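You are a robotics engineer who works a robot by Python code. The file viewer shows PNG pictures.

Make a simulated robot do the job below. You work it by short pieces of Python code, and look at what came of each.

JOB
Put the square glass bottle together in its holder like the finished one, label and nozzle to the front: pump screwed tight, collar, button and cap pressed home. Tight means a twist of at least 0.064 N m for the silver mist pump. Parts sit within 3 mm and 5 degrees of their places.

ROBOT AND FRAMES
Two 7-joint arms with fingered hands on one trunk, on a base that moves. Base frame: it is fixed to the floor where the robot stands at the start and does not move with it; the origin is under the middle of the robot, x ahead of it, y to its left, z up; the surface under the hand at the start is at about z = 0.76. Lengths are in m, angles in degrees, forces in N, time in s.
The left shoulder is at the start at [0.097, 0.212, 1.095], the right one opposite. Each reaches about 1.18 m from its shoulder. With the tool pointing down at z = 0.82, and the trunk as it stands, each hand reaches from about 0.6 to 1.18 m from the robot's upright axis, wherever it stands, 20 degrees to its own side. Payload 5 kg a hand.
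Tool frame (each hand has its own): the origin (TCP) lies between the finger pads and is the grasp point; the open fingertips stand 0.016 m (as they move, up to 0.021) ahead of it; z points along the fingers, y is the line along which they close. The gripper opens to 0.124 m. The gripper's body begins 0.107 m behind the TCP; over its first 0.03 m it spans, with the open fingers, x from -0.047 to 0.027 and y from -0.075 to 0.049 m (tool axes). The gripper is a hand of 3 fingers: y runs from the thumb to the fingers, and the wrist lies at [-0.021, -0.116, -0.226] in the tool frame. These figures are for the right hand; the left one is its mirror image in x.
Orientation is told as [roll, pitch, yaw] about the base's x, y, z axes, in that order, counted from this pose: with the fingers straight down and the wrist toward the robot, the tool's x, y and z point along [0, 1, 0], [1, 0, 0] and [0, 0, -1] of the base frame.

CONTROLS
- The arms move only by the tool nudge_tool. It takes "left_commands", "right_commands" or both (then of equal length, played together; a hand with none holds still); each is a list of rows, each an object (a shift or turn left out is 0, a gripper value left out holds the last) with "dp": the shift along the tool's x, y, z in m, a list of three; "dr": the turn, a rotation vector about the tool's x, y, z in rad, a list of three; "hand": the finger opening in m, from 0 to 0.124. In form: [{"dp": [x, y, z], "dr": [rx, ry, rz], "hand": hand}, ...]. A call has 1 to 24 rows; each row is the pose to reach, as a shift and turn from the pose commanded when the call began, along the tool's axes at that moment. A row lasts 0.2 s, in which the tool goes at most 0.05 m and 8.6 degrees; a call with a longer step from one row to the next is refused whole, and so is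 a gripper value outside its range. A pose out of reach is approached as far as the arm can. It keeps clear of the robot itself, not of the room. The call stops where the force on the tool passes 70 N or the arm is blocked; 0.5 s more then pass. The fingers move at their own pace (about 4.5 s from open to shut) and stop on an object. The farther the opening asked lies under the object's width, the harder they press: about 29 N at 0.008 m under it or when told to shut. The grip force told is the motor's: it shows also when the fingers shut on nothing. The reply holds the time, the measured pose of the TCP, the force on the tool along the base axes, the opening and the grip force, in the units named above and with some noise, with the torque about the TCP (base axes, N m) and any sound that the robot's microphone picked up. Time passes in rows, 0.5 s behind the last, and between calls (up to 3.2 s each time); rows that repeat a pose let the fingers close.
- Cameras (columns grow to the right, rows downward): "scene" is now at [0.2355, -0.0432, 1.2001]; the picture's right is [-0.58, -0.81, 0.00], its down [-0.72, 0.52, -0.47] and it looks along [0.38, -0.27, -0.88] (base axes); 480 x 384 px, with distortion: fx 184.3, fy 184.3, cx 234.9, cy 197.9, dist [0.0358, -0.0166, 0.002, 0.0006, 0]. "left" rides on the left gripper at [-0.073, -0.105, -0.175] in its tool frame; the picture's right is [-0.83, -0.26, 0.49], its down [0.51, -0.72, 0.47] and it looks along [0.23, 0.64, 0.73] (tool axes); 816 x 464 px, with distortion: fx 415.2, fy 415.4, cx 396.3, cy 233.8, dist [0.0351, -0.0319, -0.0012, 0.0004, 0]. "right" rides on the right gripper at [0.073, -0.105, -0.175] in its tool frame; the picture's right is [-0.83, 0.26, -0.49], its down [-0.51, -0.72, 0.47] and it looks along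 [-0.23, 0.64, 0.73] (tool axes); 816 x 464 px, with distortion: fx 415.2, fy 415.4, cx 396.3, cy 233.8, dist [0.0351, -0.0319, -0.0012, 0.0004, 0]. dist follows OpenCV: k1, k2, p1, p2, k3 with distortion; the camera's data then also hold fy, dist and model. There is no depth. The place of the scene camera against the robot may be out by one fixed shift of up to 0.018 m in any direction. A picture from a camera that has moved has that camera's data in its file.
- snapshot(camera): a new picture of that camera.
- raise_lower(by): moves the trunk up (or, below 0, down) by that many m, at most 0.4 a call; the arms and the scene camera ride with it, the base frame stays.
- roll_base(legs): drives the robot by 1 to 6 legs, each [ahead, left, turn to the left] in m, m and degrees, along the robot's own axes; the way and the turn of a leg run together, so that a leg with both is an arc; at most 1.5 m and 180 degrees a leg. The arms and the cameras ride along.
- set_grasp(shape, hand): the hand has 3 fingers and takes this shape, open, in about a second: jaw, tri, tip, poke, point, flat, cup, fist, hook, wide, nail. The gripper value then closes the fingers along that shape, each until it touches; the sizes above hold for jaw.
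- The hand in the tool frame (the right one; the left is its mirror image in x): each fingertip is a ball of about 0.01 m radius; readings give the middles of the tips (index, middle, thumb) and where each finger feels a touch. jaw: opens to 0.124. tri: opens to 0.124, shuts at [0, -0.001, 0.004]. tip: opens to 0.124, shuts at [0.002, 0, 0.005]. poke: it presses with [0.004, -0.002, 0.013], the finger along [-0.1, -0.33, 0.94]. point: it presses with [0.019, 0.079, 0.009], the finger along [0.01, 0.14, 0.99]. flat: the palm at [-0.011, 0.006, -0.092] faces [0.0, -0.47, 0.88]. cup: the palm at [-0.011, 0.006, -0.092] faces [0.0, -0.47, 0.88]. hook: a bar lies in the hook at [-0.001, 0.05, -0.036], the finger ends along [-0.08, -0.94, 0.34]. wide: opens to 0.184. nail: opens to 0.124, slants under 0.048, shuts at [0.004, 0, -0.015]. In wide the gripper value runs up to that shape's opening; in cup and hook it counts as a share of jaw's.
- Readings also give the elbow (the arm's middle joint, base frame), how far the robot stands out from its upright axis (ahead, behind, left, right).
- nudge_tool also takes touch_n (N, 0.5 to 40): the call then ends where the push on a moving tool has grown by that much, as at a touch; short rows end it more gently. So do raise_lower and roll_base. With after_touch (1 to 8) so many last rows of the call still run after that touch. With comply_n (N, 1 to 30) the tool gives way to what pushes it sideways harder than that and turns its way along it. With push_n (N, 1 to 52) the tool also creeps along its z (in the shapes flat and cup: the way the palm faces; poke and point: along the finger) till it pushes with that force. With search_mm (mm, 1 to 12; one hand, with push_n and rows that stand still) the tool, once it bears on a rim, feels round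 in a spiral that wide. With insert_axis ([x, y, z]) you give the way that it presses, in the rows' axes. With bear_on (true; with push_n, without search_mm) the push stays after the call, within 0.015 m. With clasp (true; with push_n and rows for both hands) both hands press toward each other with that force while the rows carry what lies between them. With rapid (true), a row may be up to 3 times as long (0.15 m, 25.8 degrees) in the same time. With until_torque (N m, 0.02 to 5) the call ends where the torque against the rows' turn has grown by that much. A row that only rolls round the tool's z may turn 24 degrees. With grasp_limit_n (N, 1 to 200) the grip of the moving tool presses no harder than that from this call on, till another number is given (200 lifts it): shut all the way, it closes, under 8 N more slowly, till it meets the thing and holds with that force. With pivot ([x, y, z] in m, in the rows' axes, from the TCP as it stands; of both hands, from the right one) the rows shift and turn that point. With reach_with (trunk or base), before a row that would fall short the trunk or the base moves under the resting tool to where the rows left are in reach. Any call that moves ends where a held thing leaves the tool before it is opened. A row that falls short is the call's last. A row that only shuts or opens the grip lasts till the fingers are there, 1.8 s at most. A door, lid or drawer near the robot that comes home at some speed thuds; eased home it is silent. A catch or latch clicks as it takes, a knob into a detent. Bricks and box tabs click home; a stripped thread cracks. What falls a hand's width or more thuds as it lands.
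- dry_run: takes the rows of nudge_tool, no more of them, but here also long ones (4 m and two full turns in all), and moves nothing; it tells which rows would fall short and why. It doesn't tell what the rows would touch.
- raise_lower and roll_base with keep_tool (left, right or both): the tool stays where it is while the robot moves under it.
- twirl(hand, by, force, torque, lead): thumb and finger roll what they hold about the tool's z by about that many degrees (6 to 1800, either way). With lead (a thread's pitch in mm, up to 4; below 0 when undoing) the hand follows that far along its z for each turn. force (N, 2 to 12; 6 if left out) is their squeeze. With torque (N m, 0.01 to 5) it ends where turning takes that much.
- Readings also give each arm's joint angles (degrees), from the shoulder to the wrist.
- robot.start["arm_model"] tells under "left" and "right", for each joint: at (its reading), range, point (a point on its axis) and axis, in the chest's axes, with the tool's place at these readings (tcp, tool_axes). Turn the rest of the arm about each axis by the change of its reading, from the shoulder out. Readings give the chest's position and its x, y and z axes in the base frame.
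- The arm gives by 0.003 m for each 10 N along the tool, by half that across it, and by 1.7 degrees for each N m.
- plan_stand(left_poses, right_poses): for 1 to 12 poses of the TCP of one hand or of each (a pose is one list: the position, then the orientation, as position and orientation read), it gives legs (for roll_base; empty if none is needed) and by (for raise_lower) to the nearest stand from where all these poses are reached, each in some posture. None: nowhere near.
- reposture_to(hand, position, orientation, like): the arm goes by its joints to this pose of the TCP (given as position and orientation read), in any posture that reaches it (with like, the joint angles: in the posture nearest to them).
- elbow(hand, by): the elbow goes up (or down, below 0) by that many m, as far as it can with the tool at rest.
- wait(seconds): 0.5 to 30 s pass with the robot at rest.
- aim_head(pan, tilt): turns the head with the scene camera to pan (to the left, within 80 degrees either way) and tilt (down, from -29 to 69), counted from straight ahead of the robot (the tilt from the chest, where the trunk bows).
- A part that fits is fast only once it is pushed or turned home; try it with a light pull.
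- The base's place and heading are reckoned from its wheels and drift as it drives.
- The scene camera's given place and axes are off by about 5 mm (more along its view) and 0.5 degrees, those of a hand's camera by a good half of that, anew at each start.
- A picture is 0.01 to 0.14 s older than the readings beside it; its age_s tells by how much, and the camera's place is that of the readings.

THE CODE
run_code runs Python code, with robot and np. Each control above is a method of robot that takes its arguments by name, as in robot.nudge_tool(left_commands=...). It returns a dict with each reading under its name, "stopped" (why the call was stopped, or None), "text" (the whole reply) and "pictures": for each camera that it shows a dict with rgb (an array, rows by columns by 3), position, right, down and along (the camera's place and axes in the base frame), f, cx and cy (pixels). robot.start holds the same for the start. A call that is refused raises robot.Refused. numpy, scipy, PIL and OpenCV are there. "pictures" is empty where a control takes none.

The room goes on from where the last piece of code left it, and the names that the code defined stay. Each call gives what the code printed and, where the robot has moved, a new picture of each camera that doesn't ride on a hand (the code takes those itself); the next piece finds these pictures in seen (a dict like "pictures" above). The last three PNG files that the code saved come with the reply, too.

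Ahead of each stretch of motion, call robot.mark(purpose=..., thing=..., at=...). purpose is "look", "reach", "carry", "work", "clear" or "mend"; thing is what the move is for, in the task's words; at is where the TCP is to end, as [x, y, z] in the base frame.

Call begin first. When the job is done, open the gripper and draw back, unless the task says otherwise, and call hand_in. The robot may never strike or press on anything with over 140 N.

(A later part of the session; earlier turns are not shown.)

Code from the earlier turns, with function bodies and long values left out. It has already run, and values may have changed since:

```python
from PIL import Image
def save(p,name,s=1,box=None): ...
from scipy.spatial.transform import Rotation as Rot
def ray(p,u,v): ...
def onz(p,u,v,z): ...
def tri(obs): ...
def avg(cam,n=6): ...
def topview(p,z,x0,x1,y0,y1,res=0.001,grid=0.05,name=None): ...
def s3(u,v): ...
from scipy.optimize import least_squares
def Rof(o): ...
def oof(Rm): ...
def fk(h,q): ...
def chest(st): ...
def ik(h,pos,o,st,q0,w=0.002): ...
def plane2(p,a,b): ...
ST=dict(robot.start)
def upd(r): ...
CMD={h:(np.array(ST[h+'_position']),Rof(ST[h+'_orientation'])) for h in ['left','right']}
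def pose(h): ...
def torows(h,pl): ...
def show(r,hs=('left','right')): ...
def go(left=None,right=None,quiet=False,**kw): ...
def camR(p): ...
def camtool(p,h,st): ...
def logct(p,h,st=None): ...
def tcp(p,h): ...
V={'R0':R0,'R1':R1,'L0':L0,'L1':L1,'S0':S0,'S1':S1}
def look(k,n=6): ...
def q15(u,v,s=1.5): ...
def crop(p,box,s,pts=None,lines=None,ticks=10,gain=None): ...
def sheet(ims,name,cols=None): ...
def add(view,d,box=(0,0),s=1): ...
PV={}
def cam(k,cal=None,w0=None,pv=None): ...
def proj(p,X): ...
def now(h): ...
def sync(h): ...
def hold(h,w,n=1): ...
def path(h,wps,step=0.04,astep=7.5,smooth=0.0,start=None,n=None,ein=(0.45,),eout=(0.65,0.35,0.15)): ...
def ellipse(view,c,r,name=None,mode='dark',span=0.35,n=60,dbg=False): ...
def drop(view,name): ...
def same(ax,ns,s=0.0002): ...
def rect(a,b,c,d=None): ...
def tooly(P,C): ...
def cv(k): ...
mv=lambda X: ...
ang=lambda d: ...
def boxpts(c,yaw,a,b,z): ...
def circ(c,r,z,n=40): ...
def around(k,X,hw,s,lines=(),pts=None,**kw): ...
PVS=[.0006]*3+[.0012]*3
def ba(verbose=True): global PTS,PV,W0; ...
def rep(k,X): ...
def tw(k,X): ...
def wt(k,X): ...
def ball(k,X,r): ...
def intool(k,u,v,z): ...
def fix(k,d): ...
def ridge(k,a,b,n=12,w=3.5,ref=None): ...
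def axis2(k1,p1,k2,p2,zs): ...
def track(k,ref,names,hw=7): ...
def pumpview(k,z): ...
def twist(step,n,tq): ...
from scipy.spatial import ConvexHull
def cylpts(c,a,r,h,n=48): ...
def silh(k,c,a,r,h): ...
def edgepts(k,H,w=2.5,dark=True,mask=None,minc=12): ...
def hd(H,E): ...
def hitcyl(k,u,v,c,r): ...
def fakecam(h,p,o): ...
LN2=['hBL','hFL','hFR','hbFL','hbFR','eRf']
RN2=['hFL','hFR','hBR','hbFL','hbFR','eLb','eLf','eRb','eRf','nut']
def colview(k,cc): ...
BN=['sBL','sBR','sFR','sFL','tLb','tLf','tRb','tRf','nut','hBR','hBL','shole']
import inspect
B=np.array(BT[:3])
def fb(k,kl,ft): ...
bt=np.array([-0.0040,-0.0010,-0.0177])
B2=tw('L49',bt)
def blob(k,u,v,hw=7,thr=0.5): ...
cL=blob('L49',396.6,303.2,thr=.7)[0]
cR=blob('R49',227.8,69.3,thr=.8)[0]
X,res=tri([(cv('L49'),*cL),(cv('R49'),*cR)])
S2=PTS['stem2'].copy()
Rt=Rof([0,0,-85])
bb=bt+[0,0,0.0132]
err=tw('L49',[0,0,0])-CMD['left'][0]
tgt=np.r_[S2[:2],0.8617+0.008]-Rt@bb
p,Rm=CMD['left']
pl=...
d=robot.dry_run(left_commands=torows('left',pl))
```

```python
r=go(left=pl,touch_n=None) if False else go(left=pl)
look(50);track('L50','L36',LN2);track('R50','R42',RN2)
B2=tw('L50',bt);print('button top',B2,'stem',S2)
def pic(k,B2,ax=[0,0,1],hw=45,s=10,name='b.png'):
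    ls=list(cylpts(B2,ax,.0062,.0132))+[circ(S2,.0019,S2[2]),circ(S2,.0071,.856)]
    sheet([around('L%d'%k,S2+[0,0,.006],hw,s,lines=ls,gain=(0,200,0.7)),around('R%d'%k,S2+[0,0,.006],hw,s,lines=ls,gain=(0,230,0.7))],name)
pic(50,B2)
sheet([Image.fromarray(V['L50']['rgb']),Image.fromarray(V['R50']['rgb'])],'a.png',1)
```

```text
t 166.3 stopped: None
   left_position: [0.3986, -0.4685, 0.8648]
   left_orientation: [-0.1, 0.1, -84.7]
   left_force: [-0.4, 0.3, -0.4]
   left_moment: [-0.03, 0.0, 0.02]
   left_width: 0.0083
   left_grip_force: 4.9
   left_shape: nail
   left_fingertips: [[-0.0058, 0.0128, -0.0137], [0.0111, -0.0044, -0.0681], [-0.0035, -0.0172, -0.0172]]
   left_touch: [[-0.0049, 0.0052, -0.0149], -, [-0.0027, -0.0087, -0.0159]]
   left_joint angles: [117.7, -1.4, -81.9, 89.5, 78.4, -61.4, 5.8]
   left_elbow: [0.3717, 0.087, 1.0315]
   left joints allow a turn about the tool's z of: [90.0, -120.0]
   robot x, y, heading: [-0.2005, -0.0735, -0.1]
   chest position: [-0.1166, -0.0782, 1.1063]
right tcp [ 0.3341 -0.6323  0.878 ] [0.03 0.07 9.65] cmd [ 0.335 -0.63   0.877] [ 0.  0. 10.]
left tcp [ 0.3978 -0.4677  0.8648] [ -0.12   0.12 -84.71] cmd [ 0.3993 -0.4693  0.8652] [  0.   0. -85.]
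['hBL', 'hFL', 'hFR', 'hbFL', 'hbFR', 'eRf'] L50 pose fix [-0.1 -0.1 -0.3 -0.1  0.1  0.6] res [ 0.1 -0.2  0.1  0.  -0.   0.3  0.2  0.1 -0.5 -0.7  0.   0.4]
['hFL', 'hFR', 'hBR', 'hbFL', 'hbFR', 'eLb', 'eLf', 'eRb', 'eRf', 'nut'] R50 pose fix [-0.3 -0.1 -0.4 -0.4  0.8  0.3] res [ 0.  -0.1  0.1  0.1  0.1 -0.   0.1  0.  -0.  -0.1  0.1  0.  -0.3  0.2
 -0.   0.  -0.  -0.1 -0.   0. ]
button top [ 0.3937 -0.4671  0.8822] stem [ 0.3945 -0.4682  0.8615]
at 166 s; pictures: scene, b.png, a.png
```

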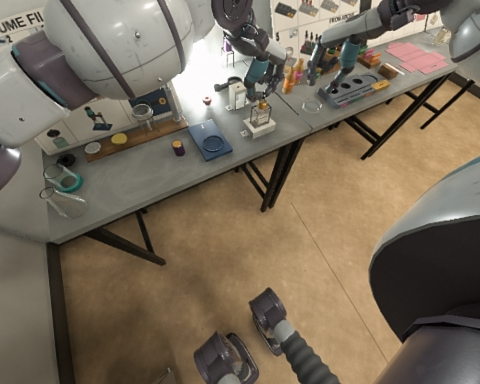

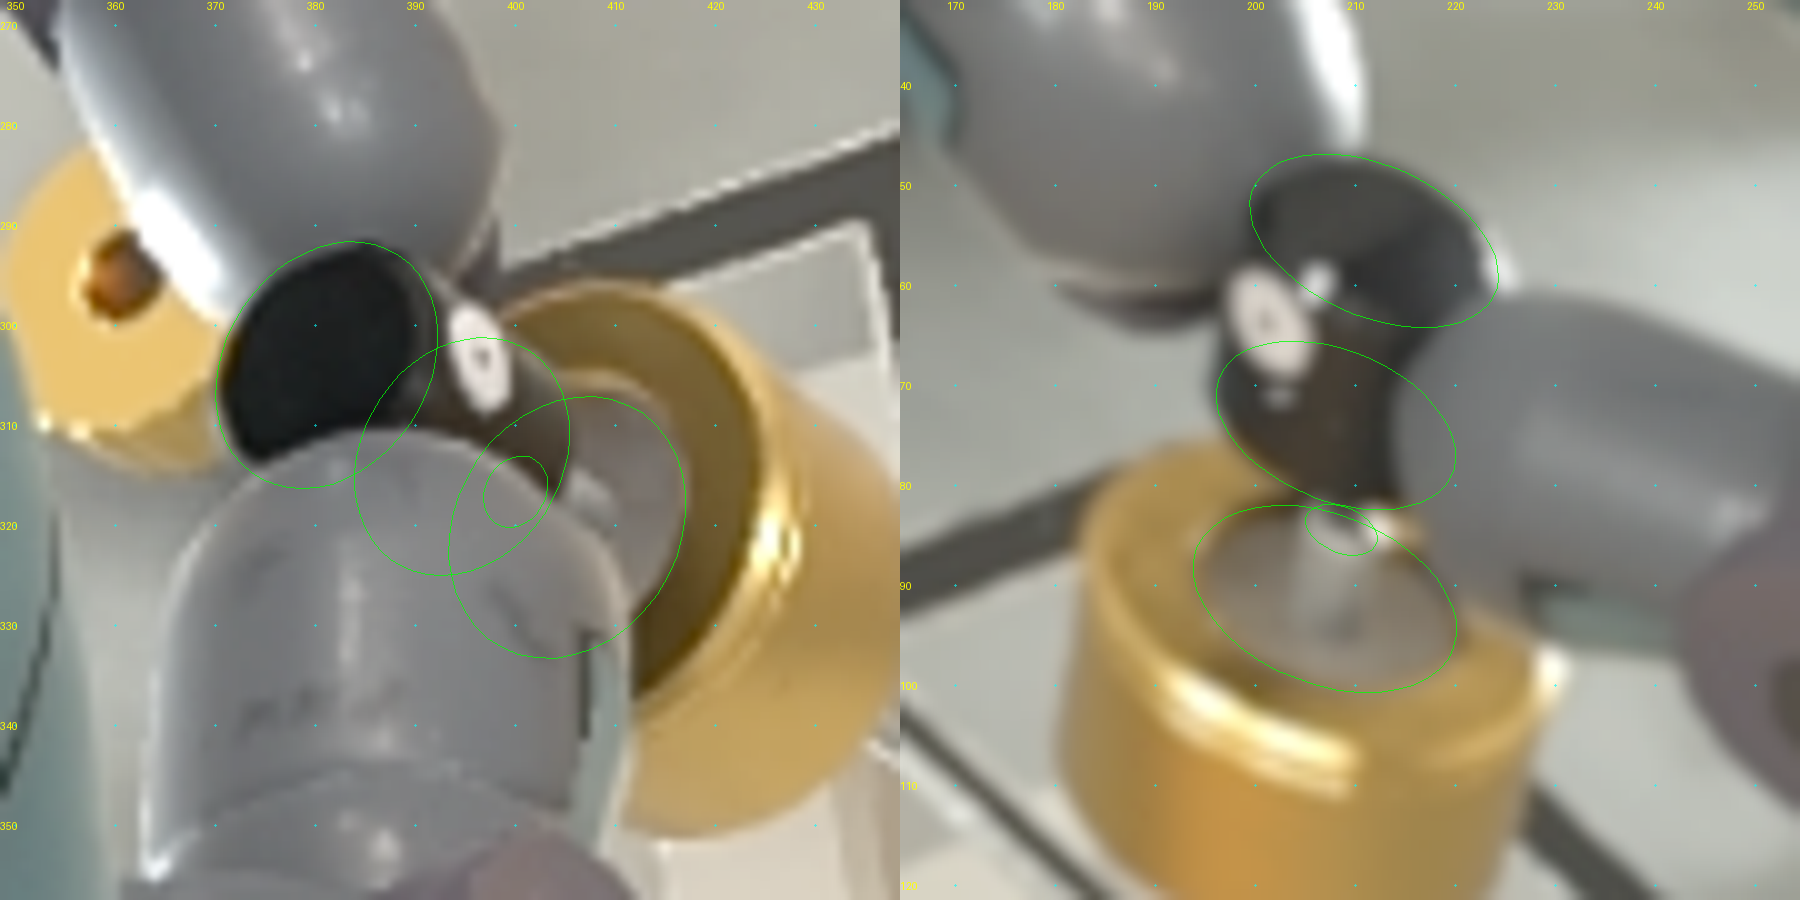

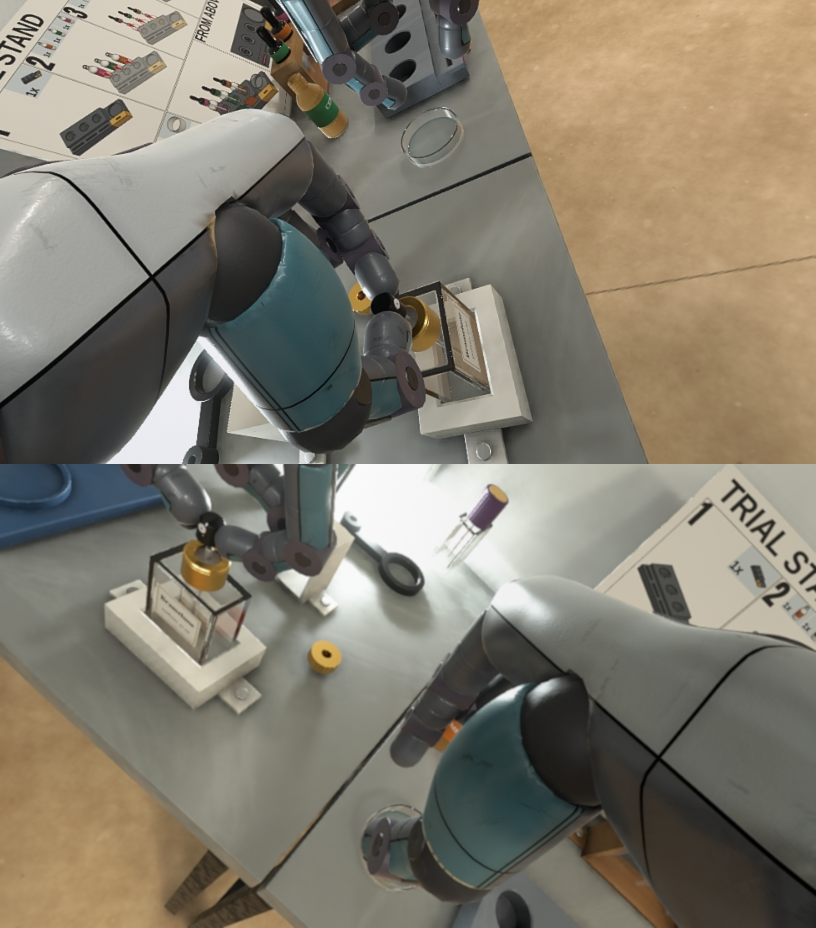

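```python
sheet([crop(V['L50'],(365,285,440,360),12,gain=(0,220,0.6),ticks=5),crop(V['R50'],(172,42,247,117),12,gain=(20,230,0.7),ticks=5)],'b.png')
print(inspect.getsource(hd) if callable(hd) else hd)
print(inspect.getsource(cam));print(PVS)
for k in ('L40','L41','L42','L39','L38'):
    if k in V: print(k,V[k]['st']['t'],V[k]['st']['left_position'],V[k]['st']['left_orientation'],PV.get(k))
```

```text
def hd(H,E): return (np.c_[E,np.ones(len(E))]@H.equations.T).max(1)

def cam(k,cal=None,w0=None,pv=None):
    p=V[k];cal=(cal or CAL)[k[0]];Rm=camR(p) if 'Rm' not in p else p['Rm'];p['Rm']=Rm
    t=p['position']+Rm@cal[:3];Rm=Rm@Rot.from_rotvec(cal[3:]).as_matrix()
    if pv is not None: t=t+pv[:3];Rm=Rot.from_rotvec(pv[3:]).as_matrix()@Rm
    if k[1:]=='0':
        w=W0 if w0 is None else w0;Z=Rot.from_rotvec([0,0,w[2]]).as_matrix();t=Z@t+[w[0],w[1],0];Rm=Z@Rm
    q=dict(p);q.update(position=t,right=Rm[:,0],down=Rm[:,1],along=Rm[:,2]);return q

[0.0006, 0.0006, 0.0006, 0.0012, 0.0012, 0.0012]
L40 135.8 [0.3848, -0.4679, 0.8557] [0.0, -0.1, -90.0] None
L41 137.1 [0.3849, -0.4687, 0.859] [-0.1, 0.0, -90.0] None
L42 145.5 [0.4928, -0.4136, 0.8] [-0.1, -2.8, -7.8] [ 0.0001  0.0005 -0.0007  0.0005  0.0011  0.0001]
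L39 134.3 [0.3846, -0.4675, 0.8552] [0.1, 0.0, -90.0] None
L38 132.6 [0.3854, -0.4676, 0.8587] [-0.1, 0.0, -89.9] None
at 166 s; pictures: b.png
```

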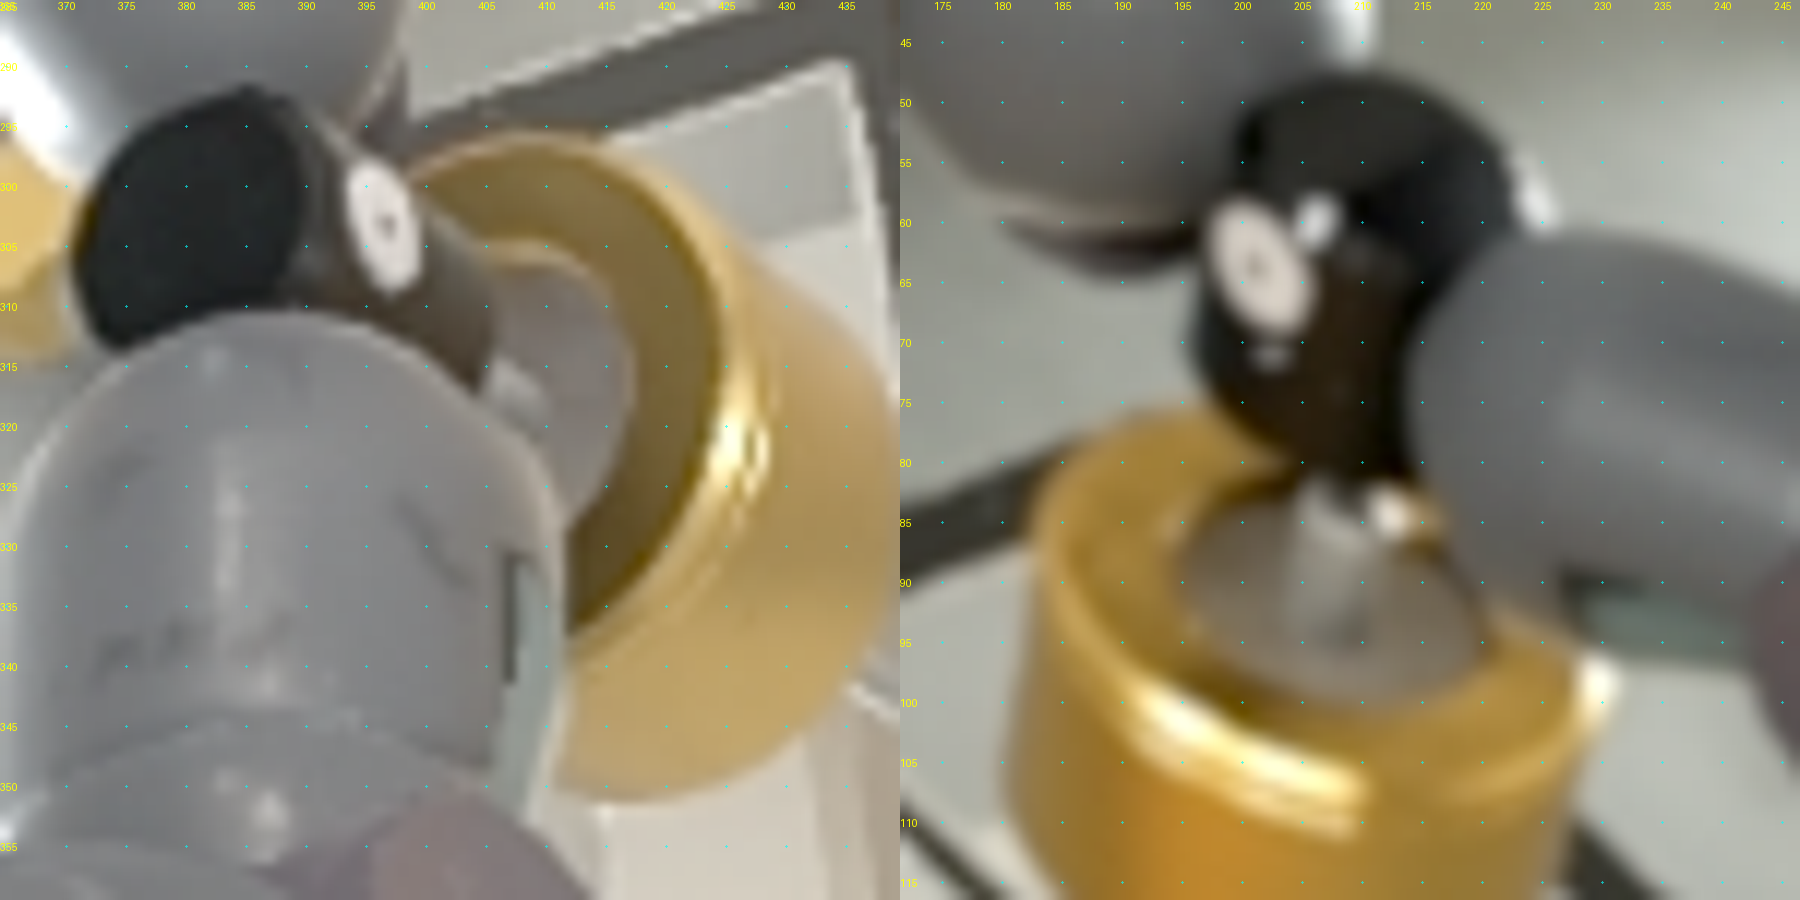

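```python
fl=lambda P:np.array([[365+x/12-.5,285+y/12-.5] for x,y in P]);fr=lambda P:np.array([[172+(x-900)/12-.5,42+y/12-.5] for x,y in P])
E={('L','hole'):fl([(480,243),(520,237),(560,247),(590,270),(618,305),(635,360),(633,420),(610,480),(575,522)]),
('R','hole'):fr([(1168,560),(1180,620),(1230,675),(1300,705),(1380,712),(1450,695),(1490,660)]),
('L','col'):fl([(420,170),(470,142),(530,130),(600,140),(660,172),(720,225),(780,275),(840,325),(880,390),(850,690),(780,760),(700,795),(630,803),(570,795)]),
('R','col'):fr([(1190,410),(1120,425),(1060,470),(1033,530),(1020,630),(1005,740),(1010,810),(1045,880),(1600,720),(1575,830)]),
('L','but'):fl([(100,345),(78,305),(70,250),(80,200),(115,150),(170,108),(230,86),(280,92),(320,120),(440,218),(480,270),(495,325),(483,385)]),
('R','but'):fr([(1235,140),(1255,98),(1300,74),(1370,70),(1440,95),(1500,148),(1530,205),(1198,290),(1190,350),(1210,405),(1255,448),(1300,472)])}
NZ={'L':fl([(388,224)])[0],'R':fr([(1255,266)])[0]}
def rcyl(c,a,r,h,ch):
    a=np.array(a,float);a/=np.linalg.norm(a)
    return np.vstack([cylpts(c,a,r-ch,0)[0],*cylpts(c-a*ch,a,r,h-ch)])
def model(x):
    C=x[0:3];Bc=x[3:6];a=np.r_[x[6:8],1];a/=np.linalg.norm(a);az=np.radians(x[8])
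    d=np.array([np.cos(az),np.sin(az),0]);d-=a*(a@d);d/=np.linalg.norm(d)
    return {'hole':circ(C,x[9],C[2]),'col':rcyl(C,[0,0,1],x[10],x[11],x[12]),'but':rcyl(Bc,a,x[13],x[14],0.0005),'nz':Bc-a*x[15]+d*x[16]}
x0=np.array([.3945,-.4682,.856,*B2,0,0,173,.0071,.0127,.0175,.0008,.0064,.0133,.0037,.0066])
sg=np.array([.01]*6+[.05,.05,30,.0003,.0003,.001,.0004,.0002,.0003,.0005,.0003])
def res(x):
    m=model(x);o=[]
    for (c,n),e in E.items(): o.append(hd(ConvexHull(proj(cv(c+'50'),m[n])),e)/0.35)
    for c in 'LR': o.append((proj(cv(c+'50'),m['nz'])[0]-NZ[c])/0.25)
    return np.r_[np.concatenate(o),(x-x0)/sg]
s=least_squares(res,x0,x_scale=sg*0+np.array([.001]*6+[.02,.02,3]+[.0003]*8),loss='soft_l1',f_scale=2);x=s.x
sd=np.sqrt(np.diag(np.linalg.inv(s.jac.T@s.jac)))
np.set_printoptions(precision=5,suppress=True)
print(x,sd,np.sqrt((s.fun**2).mean()))
a=np.r_[x[6:8],1];bot=x[3:6]-a*x[14];print('bottom',bot,'off',bot[:2]-x[:2],'tilt',np.degrees(x[6:8]))
m=model(x);XB50=x.copy()
def hl(k,P):
    q=proj(cv(k),P);H=ConvexHull(q);return q[np.r_[H.vertices,H.vertices[0]]]
sheet([crop(V['L50'],(365,285,440,360),12,gain=(0,220,0.6),ticks=5,lines=[hl('L50',m[n]) for n in ('hole','col','but')],pts=proj(cv('L50'),m['nz'])),crop(V['R50'],(172,42,247,117),12,gain=(20,230,0.7),ticks=5,lines=[hl('R50',m[n]) for n in ('hole','col','but')],pts=proj(cv('R50'),m['nz']))],'b.png')
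np.set_printoptions(precision=4,suppress=True)
```

```text
[  0.39404  -0.46863   0.85697   0.39357  -0.46744   0.88237  -0.01471
  -0.05285 169.84109   0.00758   0.0128    0.01717   0.00067   0.00625
   0.01346   0.0038    0.00654] [0.00008 0.00005 0.00015 0.00011 0.00011 0.00016 0.01618 0.01708 1.02057
 0.00008 0.00007 0.00032 0.00022 0.00007 0.0002  0.00024 0.00013] 0.8244120281799517
bottom [ 0.39377 -0.46673  0.86891] off [-0.00027  0.0019 ] tilt [-0.84257 -3.028  ]
at 166 s; pictures: b.png
```

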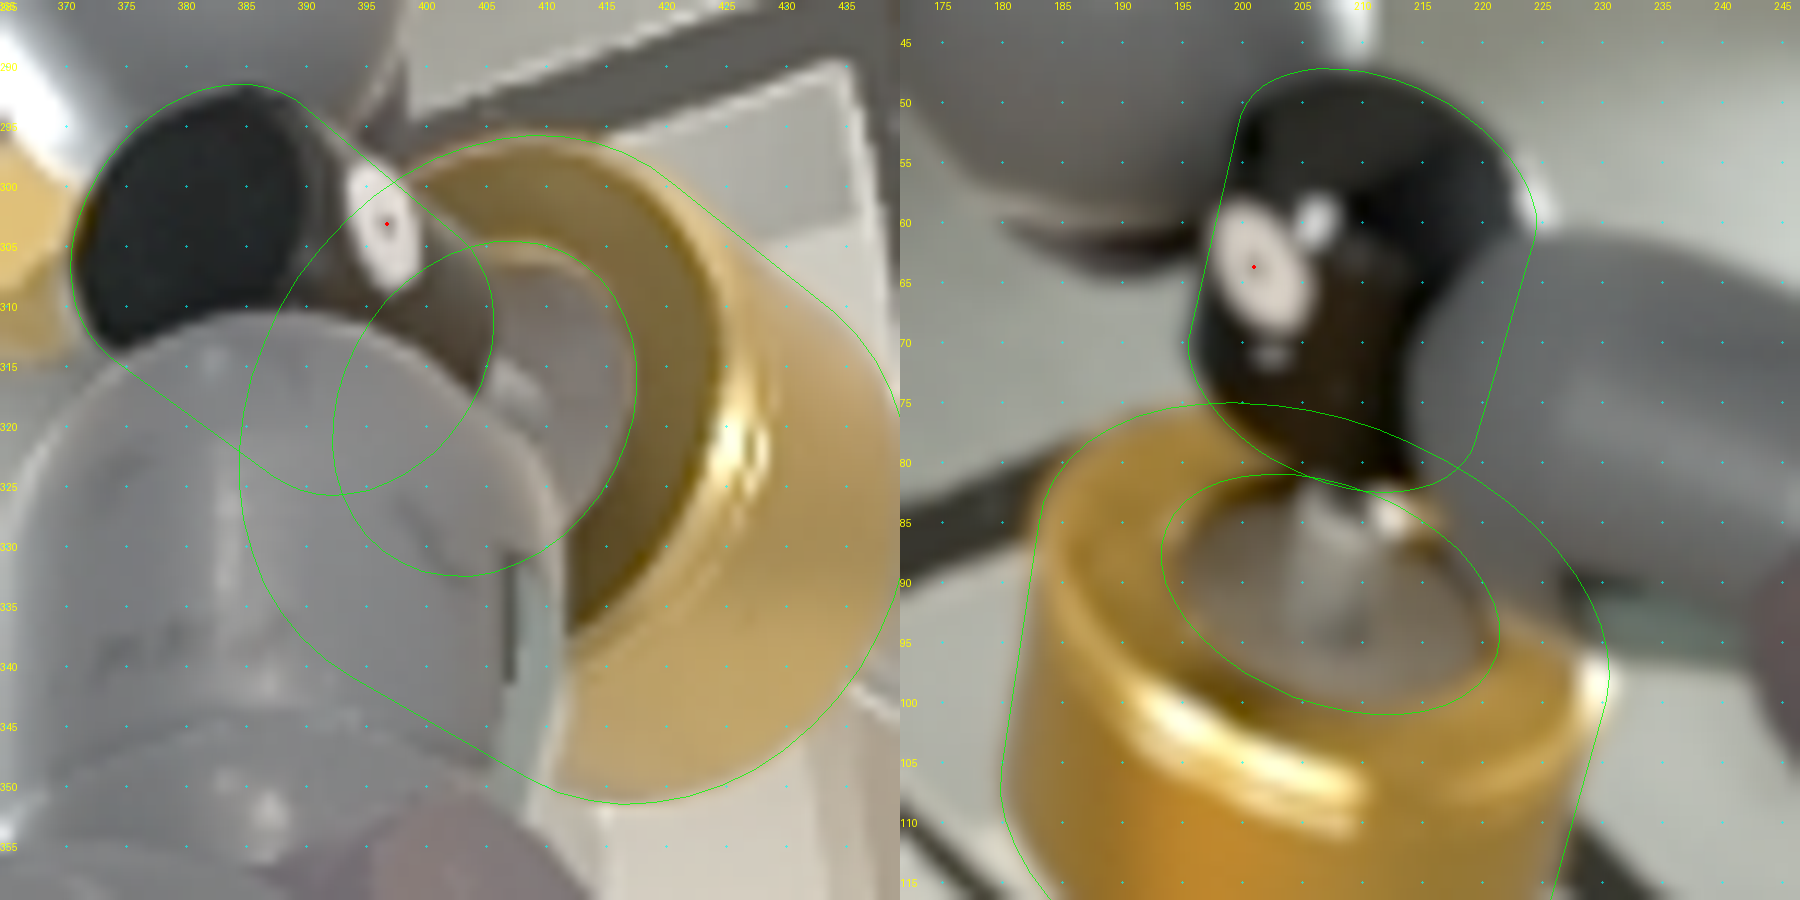

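```python
bbt=wt('L50',bot);print('bottom in tool',bbt)
p,Rm=CMD['left'];piv=p+Rm@bbt
dR=Rot.from_rotvec(np.radians([-2.2,0.5,2.6])).as_matrix();print(dR@np.r_[x[6:8],1])
Rn=dR@Rm;pn=piv+[0.0003,-0.0018,-0.005]-Rn@bbt
r=go(left=path('left',[(pn,Rn)],step=0.003,astep=2))
look(51);track('L51','L50',LN2);track('R51','R50',RN2)
# predicted button pose from the hand
def carry(k,k0='L50',x=XB50):
    m=model(x);return {n:(tw(k,np.array([wt(k0,q) for q in np.atleast_2d(m[n])])) if n in('but','nz') else m[n]) for n in m}
m=carry('L51');print('bottom',tw('L51',bbt),'off',tw('L51',bbt)[:2]-XB50[:2])
def pic2(k,m,name='b.png',lines=True):
    L,R='L%d'%k,'R%d'%k
    sheet([crop(V[L],(365,285,440,360),12,gain=(0,220,0.6),ticks=5,lines=[hl(L,m[n]) for n in ('hole','col','but')] if lines else None,pts=proj(cv(L),m['nz'])),crop(V[R],(172,42,247,117),12,gain=(20,230,0.7),ticks=5,lines=[hl(R,m[n]) for n in ('hole','col','but')] if lines else None,pts=proj(cv(R),m['nz']))],name)
pic2(51,m)
```

```text
bottom in tool [-0.0039 -0.0014 -0.0044]
[-0.0044 -0.0148  1.0014]
t 167.7 stopped: None
   left_position: [0.3995, -0.4712, 0.8614]
   left_orientation: [-0.6, -2.5, -82.2]
   left_force: [-0.6, -1.0, 0.2]
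   left_moment: [0.02, 0.01, 0.0]
   left_width: 0.0083
   left_grip_force: 5.7
   left_shape: nail
   left_fingertips: [[-0.0058, 0.0128, -0.0137], [0.0111, -0.0044, -0.0681], [-0.0035, -0.0172, -0.0172]]
   left_touch: [[-0.0051, 0.0055, -0.0148], -, [-0.0032, -0.0084, -0.0157]]
   left_joint angles: [116.5, -0.5, -81.8, 91.1, 75.4, -59.2, 9.4]
   left_elbow: [0.3715, 0.0947, 1.0248]
   left joints allow a turn about the tool's z of: [100.0, -120.0]
   robot x, y, heading: [-0.2004, -0.0735, -0.1]
   chest position: [-0.1166, -0.0782, 1.1063]
right tcp [ 0.334  -0.6323  0.878 ] [0.03 0.06 9.65] cmd [ 0.335 -0.63   0.877] [ 0.  0. 10.]
left tcp [ 0.3977 -0.4712  0.8602] [ -0.65  -2.53 -82.16] cmd [ 0.3997 -0.4711  0.8602] [ -0.74  -2.13 -82.39]
['hBL', 'hFL', 'hFR', 'hbFL', 'hbFR', 'eRf'] L51 pose fix [ 0.4  0.5  0.4  0.4 -0.3 -0.1] res [-0.2  0.2 -0.1  0.1 -0.1 -0.1 -0.1 -0.2  0.2  0.   0.2 -0. ]
['hFL', 'hFR', 'hBR', 'hbFL', 'hbFR', 'eLb', 'eLf', 'eRb', 'eRf', 'nut'] R51 pose fix [-0.4 -0.1 -0.4 -0.2  0.7 -0. ] res [ 0.1 -0.  -0.1 -0.   0.   0.1 -0.1 -0.   0.1  0.1  0.  -0.   0.   0.
 -0.1 -0.  -0.  -0.  -0.  -0. ]
bottom [ 0.3941 -0.4696  0.8649] off [ 0.0001 -0.001 ]
at 168 s; pictures: scene, b.png
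```

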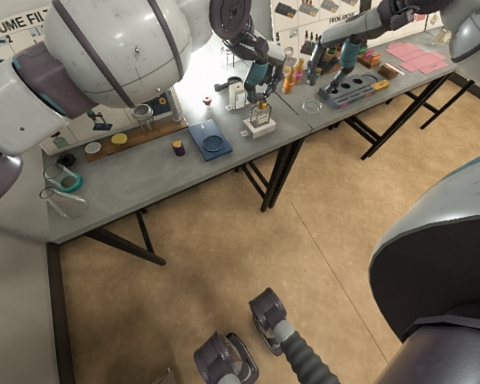

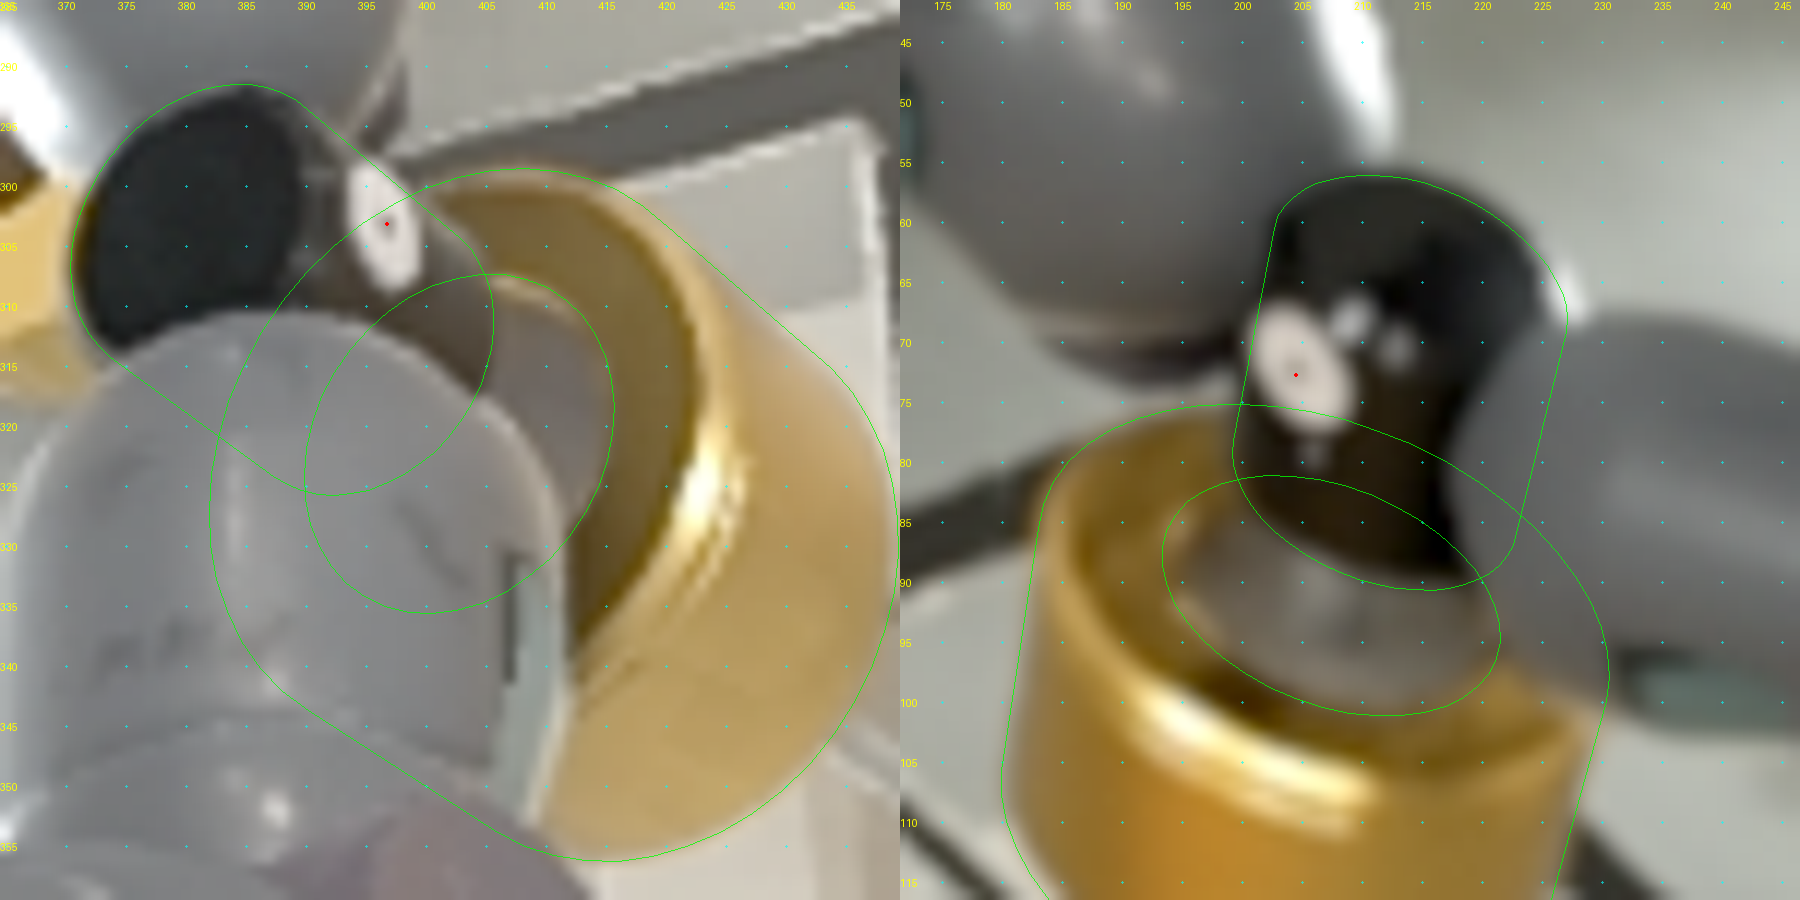

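```python
p,Rm=CMD['left']
r=go(left=[(p+np.array([-0.0001,0.0008,-0.002])*f,Rm,None) for f in (.5,.9,1)],quiet=True)
def chk(k):
    look(k);L,R='L%d'%k,'R%d'%k;track(L,'L50',LN2);track(R,'R50',RN2)
    m=carry(L);b=tw(L,bbt);t=tw(L,wt('L50',XB50[3:6]));n=m['nz'][0]
    print('bottom',b,'off',b[:2]-XB50[:2],'tilt',np.degrees((t-b)[:2]/.0135),'az',ang(n-(t+(b-t)*.28)))
    pic2(k,m);return m
print(r['left_force'],r['left_touch'])
m=chk(52)
```

```text
[-0.4, 0.1, 1.6] [[-0.0062, 0.0045, -0.0146], None, [-0.0035, -0.008, -0.0161]]
right tcp [ 0.3339 -0.6323  0.878 ] [0.03 0.06 9.65] cmd [ 0.335 -0.63   0.877] [ 0.  0. 10.]
left tcp [ 0.3985 -0.4701  0.8601] [ -0.72  -2.48 -82.17] cmd [ 0.3996 -0.4703  0.8582] [ -0.74  -2.13 -82.39]
['hBL', 'hFL', 'hFR', 'hbFL', 'hbFR', 'eRf'] L52 pose fix [ 0.   0.1 -0.6  0.6  0.1  0.1] res [-0.1 -0.1 -0.  -0.1 -0.   0.2  0.1 -0.1  0.1  0.1 -0.1  0.2]
['hFL', 'hFR', 'hBR', 'hbFL', 'hbFR', 'eLb', 'eLf', 'eRb', 'eRf', 'nut'] R52 pose fix [-0.4 -0.1 -0.4 -0.3  0.7  0.1] res [ 0.1 -0.   0.1 -0.  -0.1 -0.  -0.   0.  -0.   0.1  0.   0.   0.   0.1
 -0.   0.  -0.1  0.1 -0.  -0. ]
bottom [ 0.3945 -0.4688  0.8638] off [ 0.0005 -0.0002] tilt [-0.68   -0.4108] az 172.3426968132459
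at 169 s; pictures: scene, b.png
```

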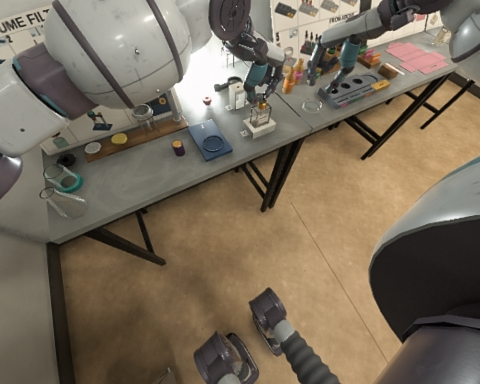

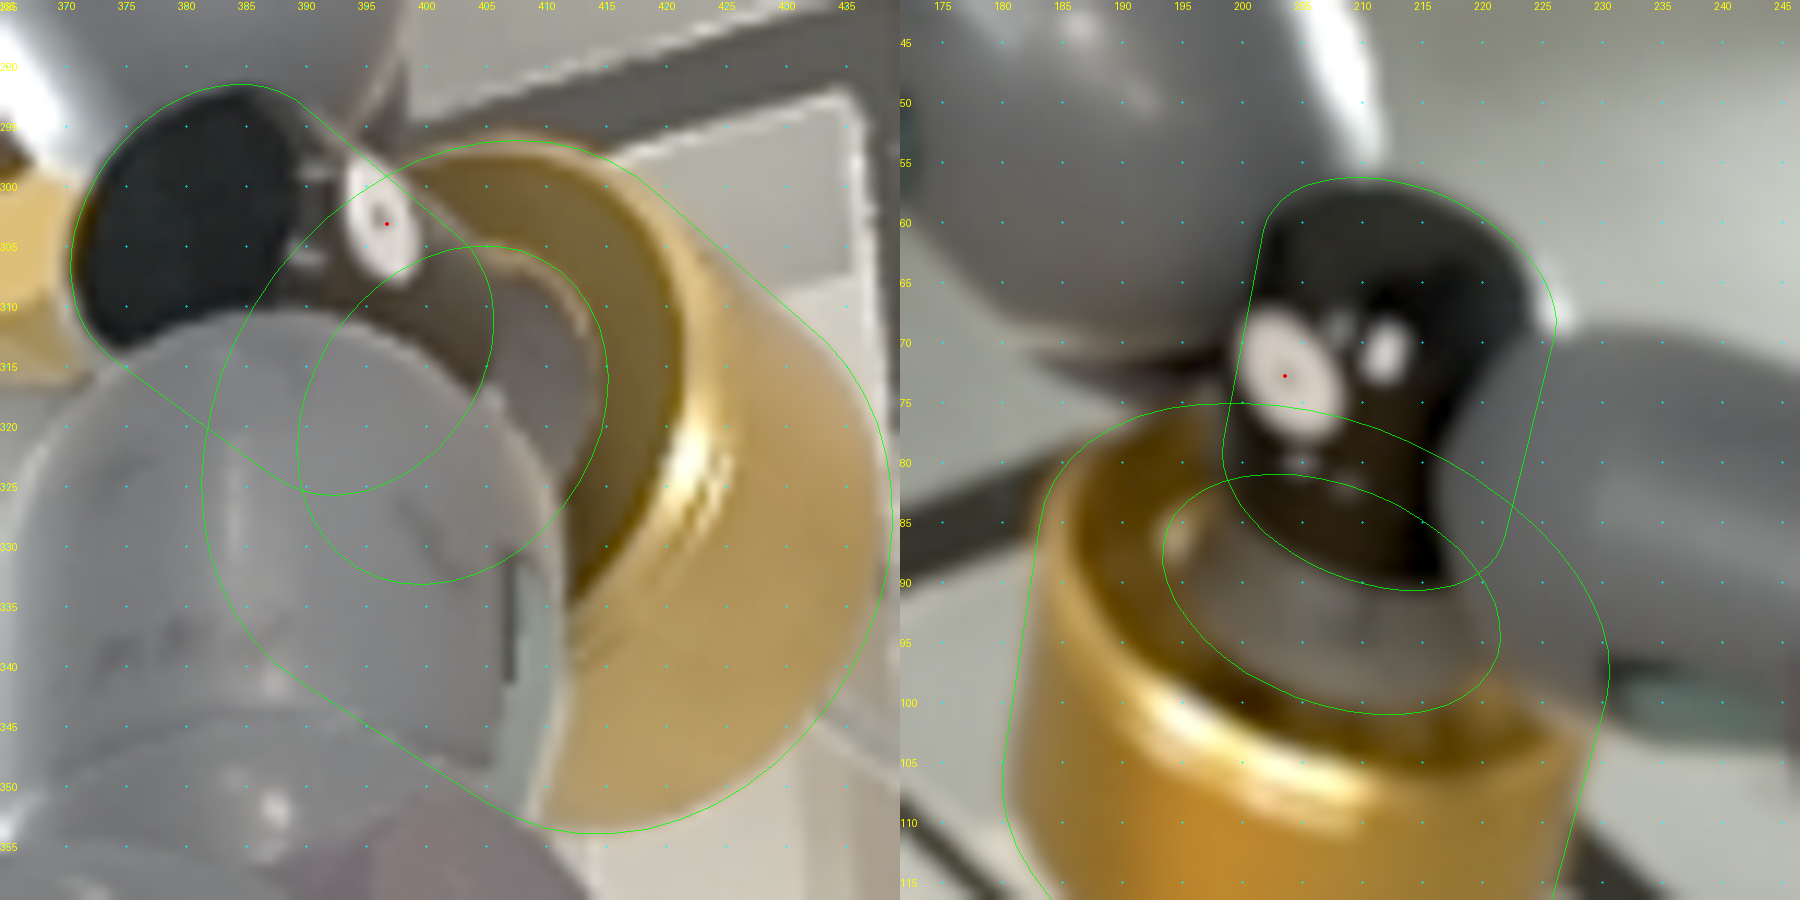

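```python
s_=robot.snapshot(camera='left');print([k for k in s_ if k!='pictures']);print(s_['text'][:500])
for k in ('L49','L50','L51','L52'): print(k,blob(k,396.5,303,thr=.85)[0])
sheet([crop(V[k],(188,70,228,110),11,gain=(20,200,0.7),ticks=5) for k in ('R49','R50','R51','R52')],'b.png')
o,d=ray(cv('R49'),208.6,84.3);t=((XB50[:2]-o[:2])@d[:2])/(d[:2]@d[:2]);print(o+t*d)
```

```text
['stopped', 'text', 'taken']
taken
L49 [396.4431 302.4704]
L50 [396.4405 302.8313]
L51 [396.5514 303.0051]
L52 [396.1305 302.5679]
[ 0.3939 -0.4684  0.8622]
at 169 s; pictures: b.png
```

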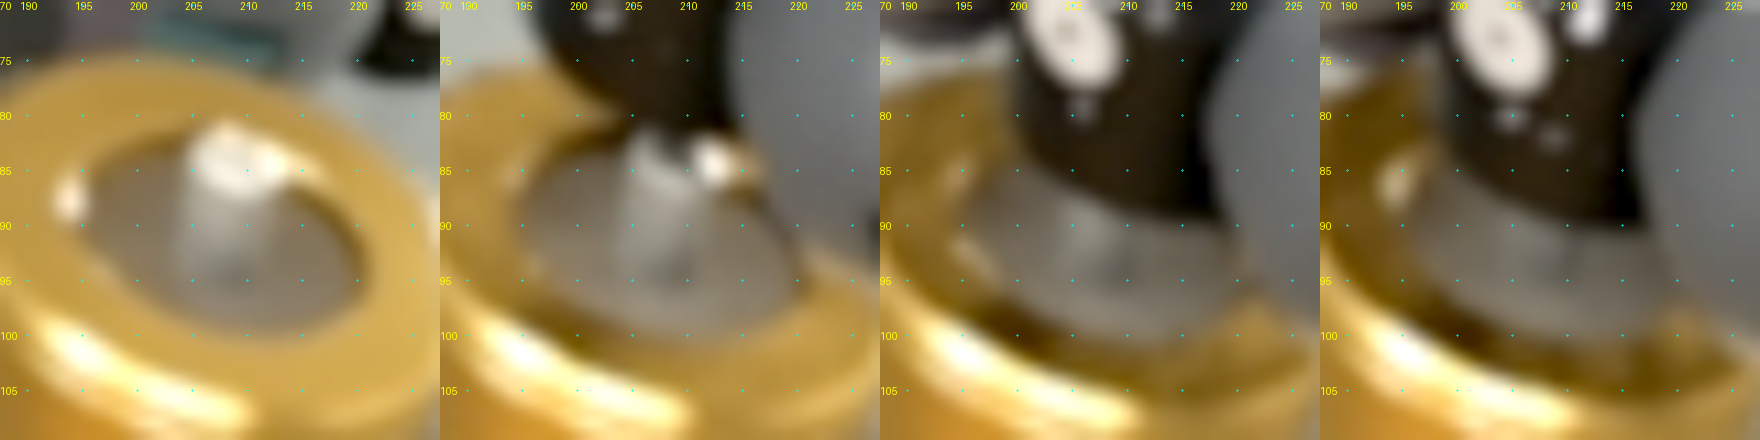

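```python
r=upd(robot.wait(seconds=1.0));show(r,('left',))
```

```text
t 169.5 stopped: None
   left_position: [0.3992, -0.4704, 0.858]
   left_orientation: [-0.6, -2.5, -82.2]
   left_force: [-0.4, -0.6, 1.4]
   left_mean force: [-0.25, -0.58, 1.32]
   left_moment: [-0.02, 0.02, 0.01]
   left_width: 0.0083
   left_grip_force: 5.1
   left_shape: nail
   left_fingertips: [[-0.0055, 0.0128, -0.014], [0.0111, -0.0044, -0.0681], [-0.0035, -0.0172, -0.0172]]
   left_touch: [[-0.0062, 0.0043, -0.0142], -, [-0.0027, -0.0078, -0.0157]]
   left_joint angles: [116.3, -0.4, -81.8, 91.1, 75.3, -59.1, 9.3]
   left_elbow: [0.3676, 0.0971, 1.0227]
   robot x, y, heading: [-0.2005, -0.0735, -0.1]
   chest position: [-0.1168, -0.0782, 1.1063]
at 170 s; pictures: scene
```

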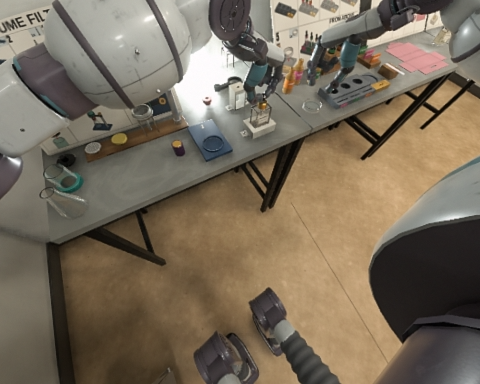

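```python
p,Rm=CMD['left']
r=go(left=[(p+np.array(d),Rm,None) for d in ([-0.0002,0.0001,0.0007],[-0.00055,0.0003,0.0008],[-0.00055,0.0003,0.0005],[-0.00055,0.0003,0.0005],[-0.00055,0.0003,0.0005],[-0.00055,0.0003,0.0005])],quiet=True)
print(r['left_force'],r.get('left_mean force'),r['left_touch'],r['left_fingertips'])
m=chk(53);print(blob('L53',396.5,303,thr=.85)[0])
```

```text
[-0.4, -1.4, 1.4] [0.25, -0.66, 0.88] [[-0.0047, 0.0048, -0.0148], None, [-0.0029, -0.0082, -0.0176]] [[-0.006, 0.0126, -0.0133], [0.0111, -0.0044, -0.0681], [-0.0035, -0.0172, -0.0172]]
right tcp [ 0.334  -0.6323  0.878 ] [0.03 0.06 9.65] cmd [ 0.335 -0.63   0.877] [ 0.  0. 10.]
left tcp [ 0.3983 -0.4702  0.859 ] [ -0.67  -2.43 -82.2 ] cmd [ 0.399  -0.47    0.8587] [ -0.74  -2.13 -82.39]
['hBL', 'hFL', 'hFR', 'hbFL', 'hbFR', 'eRf'] L53 pose fix [-0.4  0.6 -0.2  0.4  0.6  0.8] res [ 0.2  0.3  0.  -0.  -0.1 -0.1 -0.  -0.2  0.3  0.2 -0.3 -0.1]
['hFL', 'hFR', 'hBR', 'hbFL', 'hbFR', 'eLb', 'eLf', 'eRb', 'eRf', 'nut'] R53 pose fix [-0.4 -0.1 -0.4 -0.4  0.7  0.1] res [ 0.1 -0.   0.  -0.1 -0.1  0.   0.   0.1 -0.   0.   0.   0.  -0.   0.
 -0.  -0.  -0.   0.1 -0.  -0.1]
bottom [ 0.3939 -0.4684  0.8631] off [-0.0001  0.0002] tilt [-0.5763 -0.4676] az 172.34820415527784
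[396.4121 302.8609]
at 171 s; pictures: scene, b.png
```

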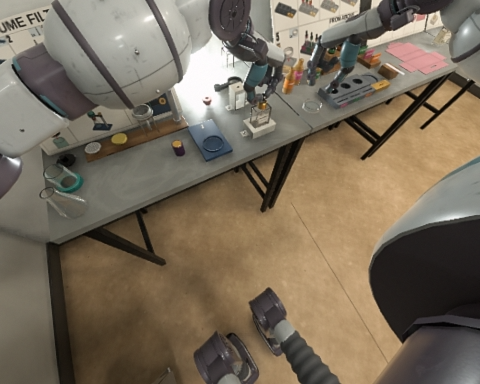

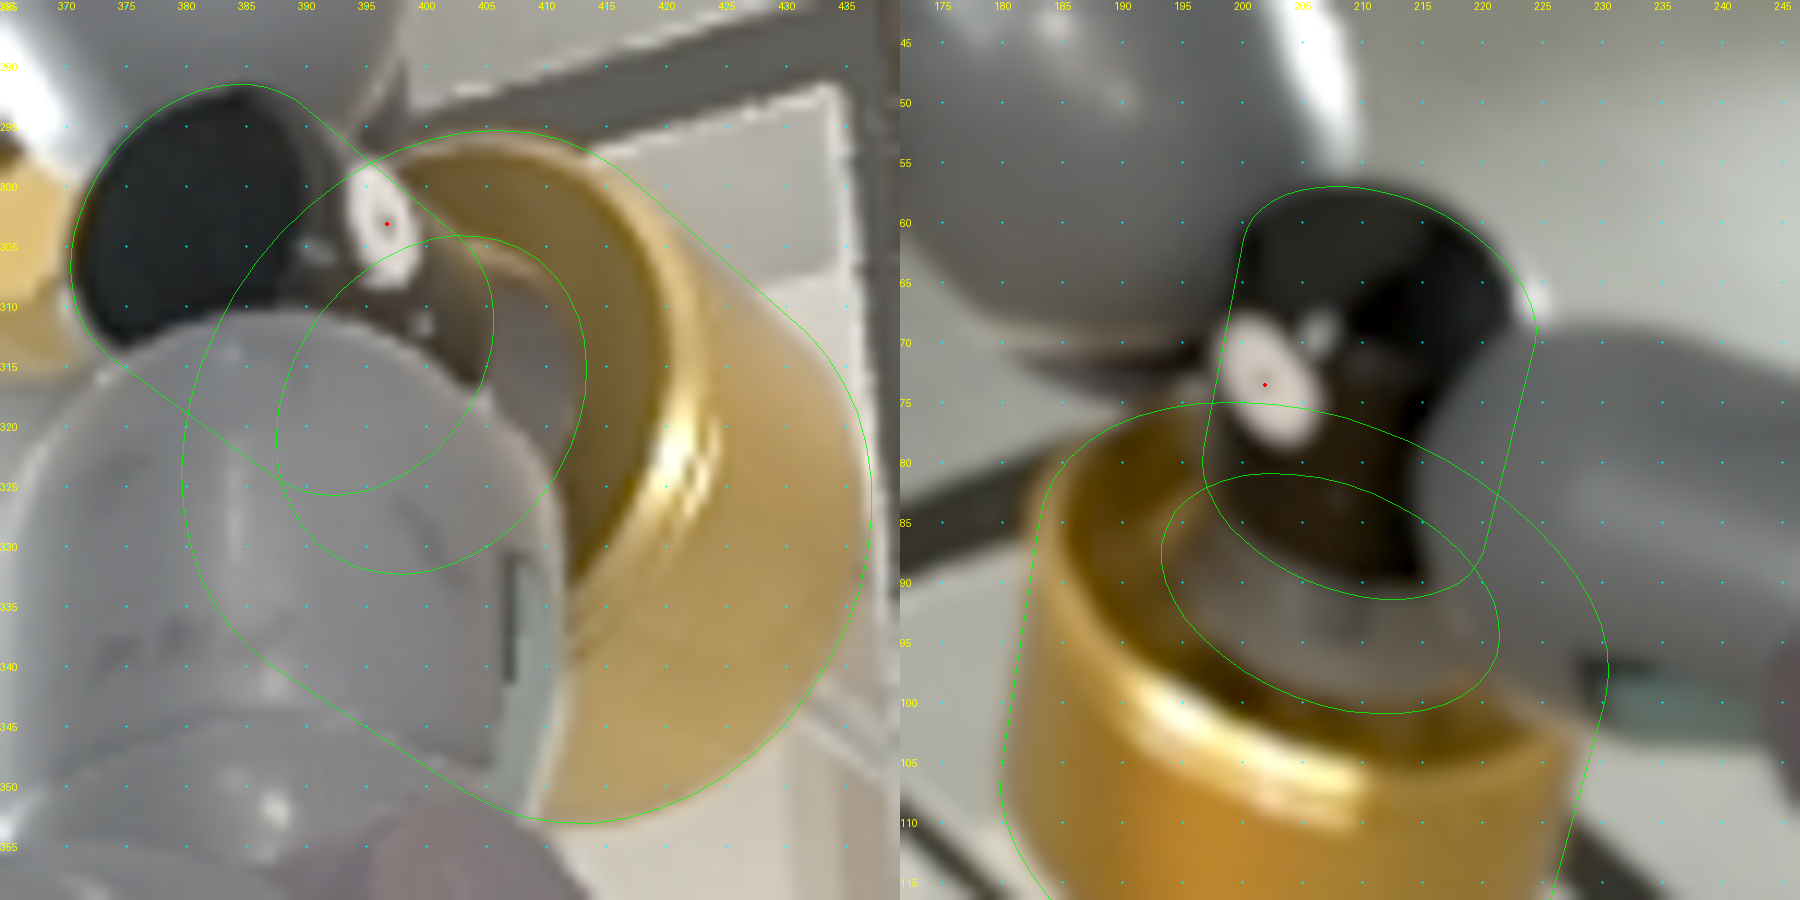

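```python
p,Rm=CMD['left'];P53=p.copy();RB=Rm.copy()
robot.mark(purpose='work',thing='button',at=[float(p[0]),float(p[1]),0.852])
r=go(left=[(p+[0,0,-0.0006*(i+1)],Rm,None) for i in range(12)],touch_n=3)
m=chk(54);print(blob('L54',396.5,303,thr=.85)[0])
```

```text
t 172.9 stopped: stopped in row 8 (left hand): the force on the tool changed by as much as was asked; the commanded pose now lies on the row's line, as far along as the tool got
   left_position: [0.3985, -0.4704, 0.8574]
   left_orientation: [-0.6, -2.5, -82.2]
   left_force: [-0.6, -0.5, 1.0]
   left_moment: [0.03, -0.01, 0.02]
   left_width: 0.0087
   left_grip_force: 5.3
   left_shape: nail
   left_fingertips: [[-0.0062, 0.0124, -0.015], [0.012, -0.002, -0.0698], [-0.0035, -0.0172, -0.0172]]
   left_touch: [[-0.0058, 0.0055, -0.0149], -, [-0.0044, -0.0077, -0.0171]]
   left_joint angles: [116.2, -0.3, -81.9, 91.3, 75.1, -59.1, 9.4]
   left_elbow: [0.3731, 0.0975, 1.0199]
   left joints allow a turn about the tool's z of: [100.0, -130.0]
   robot x, y, heading: [-0.2004, -0.0735, -0.1]
   chest position: [-0.1168, -0.0782, 1.1063]
   stopped in row 8 (left hand): the force on the tool changed by as much as was asked; the commanded pose now lies on the row's line, as far along as the tool got
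right tcp [ 0.3339 -0.6323  0.878 ] [0.03 0.06 9.65] cmd [ 0.335 -0.63   0.877] [ 0.  0. 10.]
left tcp [ 0.3988 -0.47    0.8567] [ -0.61  -2.54 -82.2 ] cmd [ 0.3985 -0.4704  0.8574] [ -0.6  -2.5 -82.2]
['hBL', 'hFL', 'hFR', 'hbFL', 'hbFR', 'eRf'] L54 pose fix [-0.8  0.7  0.1  0.4  1.1  0.1] res [ 0.   0.4  0.   0.  -0.3 -0.2 -0.1 -0.1  0.3  0.2  0.2 -0.2]
['hFL', 'hFR', 'hBR', 'hbFL', 'hbFR', 'eLb', 'eLf', 'eRb', 'eRf', 'nut'] R54 pose fix [-0.4 -0.1 -0.4 -0.3  0.7  0. ] res [ 0.  -0.   0.  -0.  -0.  -0.  -0.   0.1 -0.   0.1  0.  -0.   0.   0.1
 -0.  -0.  -0.1  0.1 -0.  -0. ]
bottom [ 0.3938 -0.4682  0.8611] off [-0.0002  0.0005] tilt [-0.5935 -0.3333] az 172.29250344798504
[396.2572 302.9579]
at 173 s; pictures: scene, b.png
```

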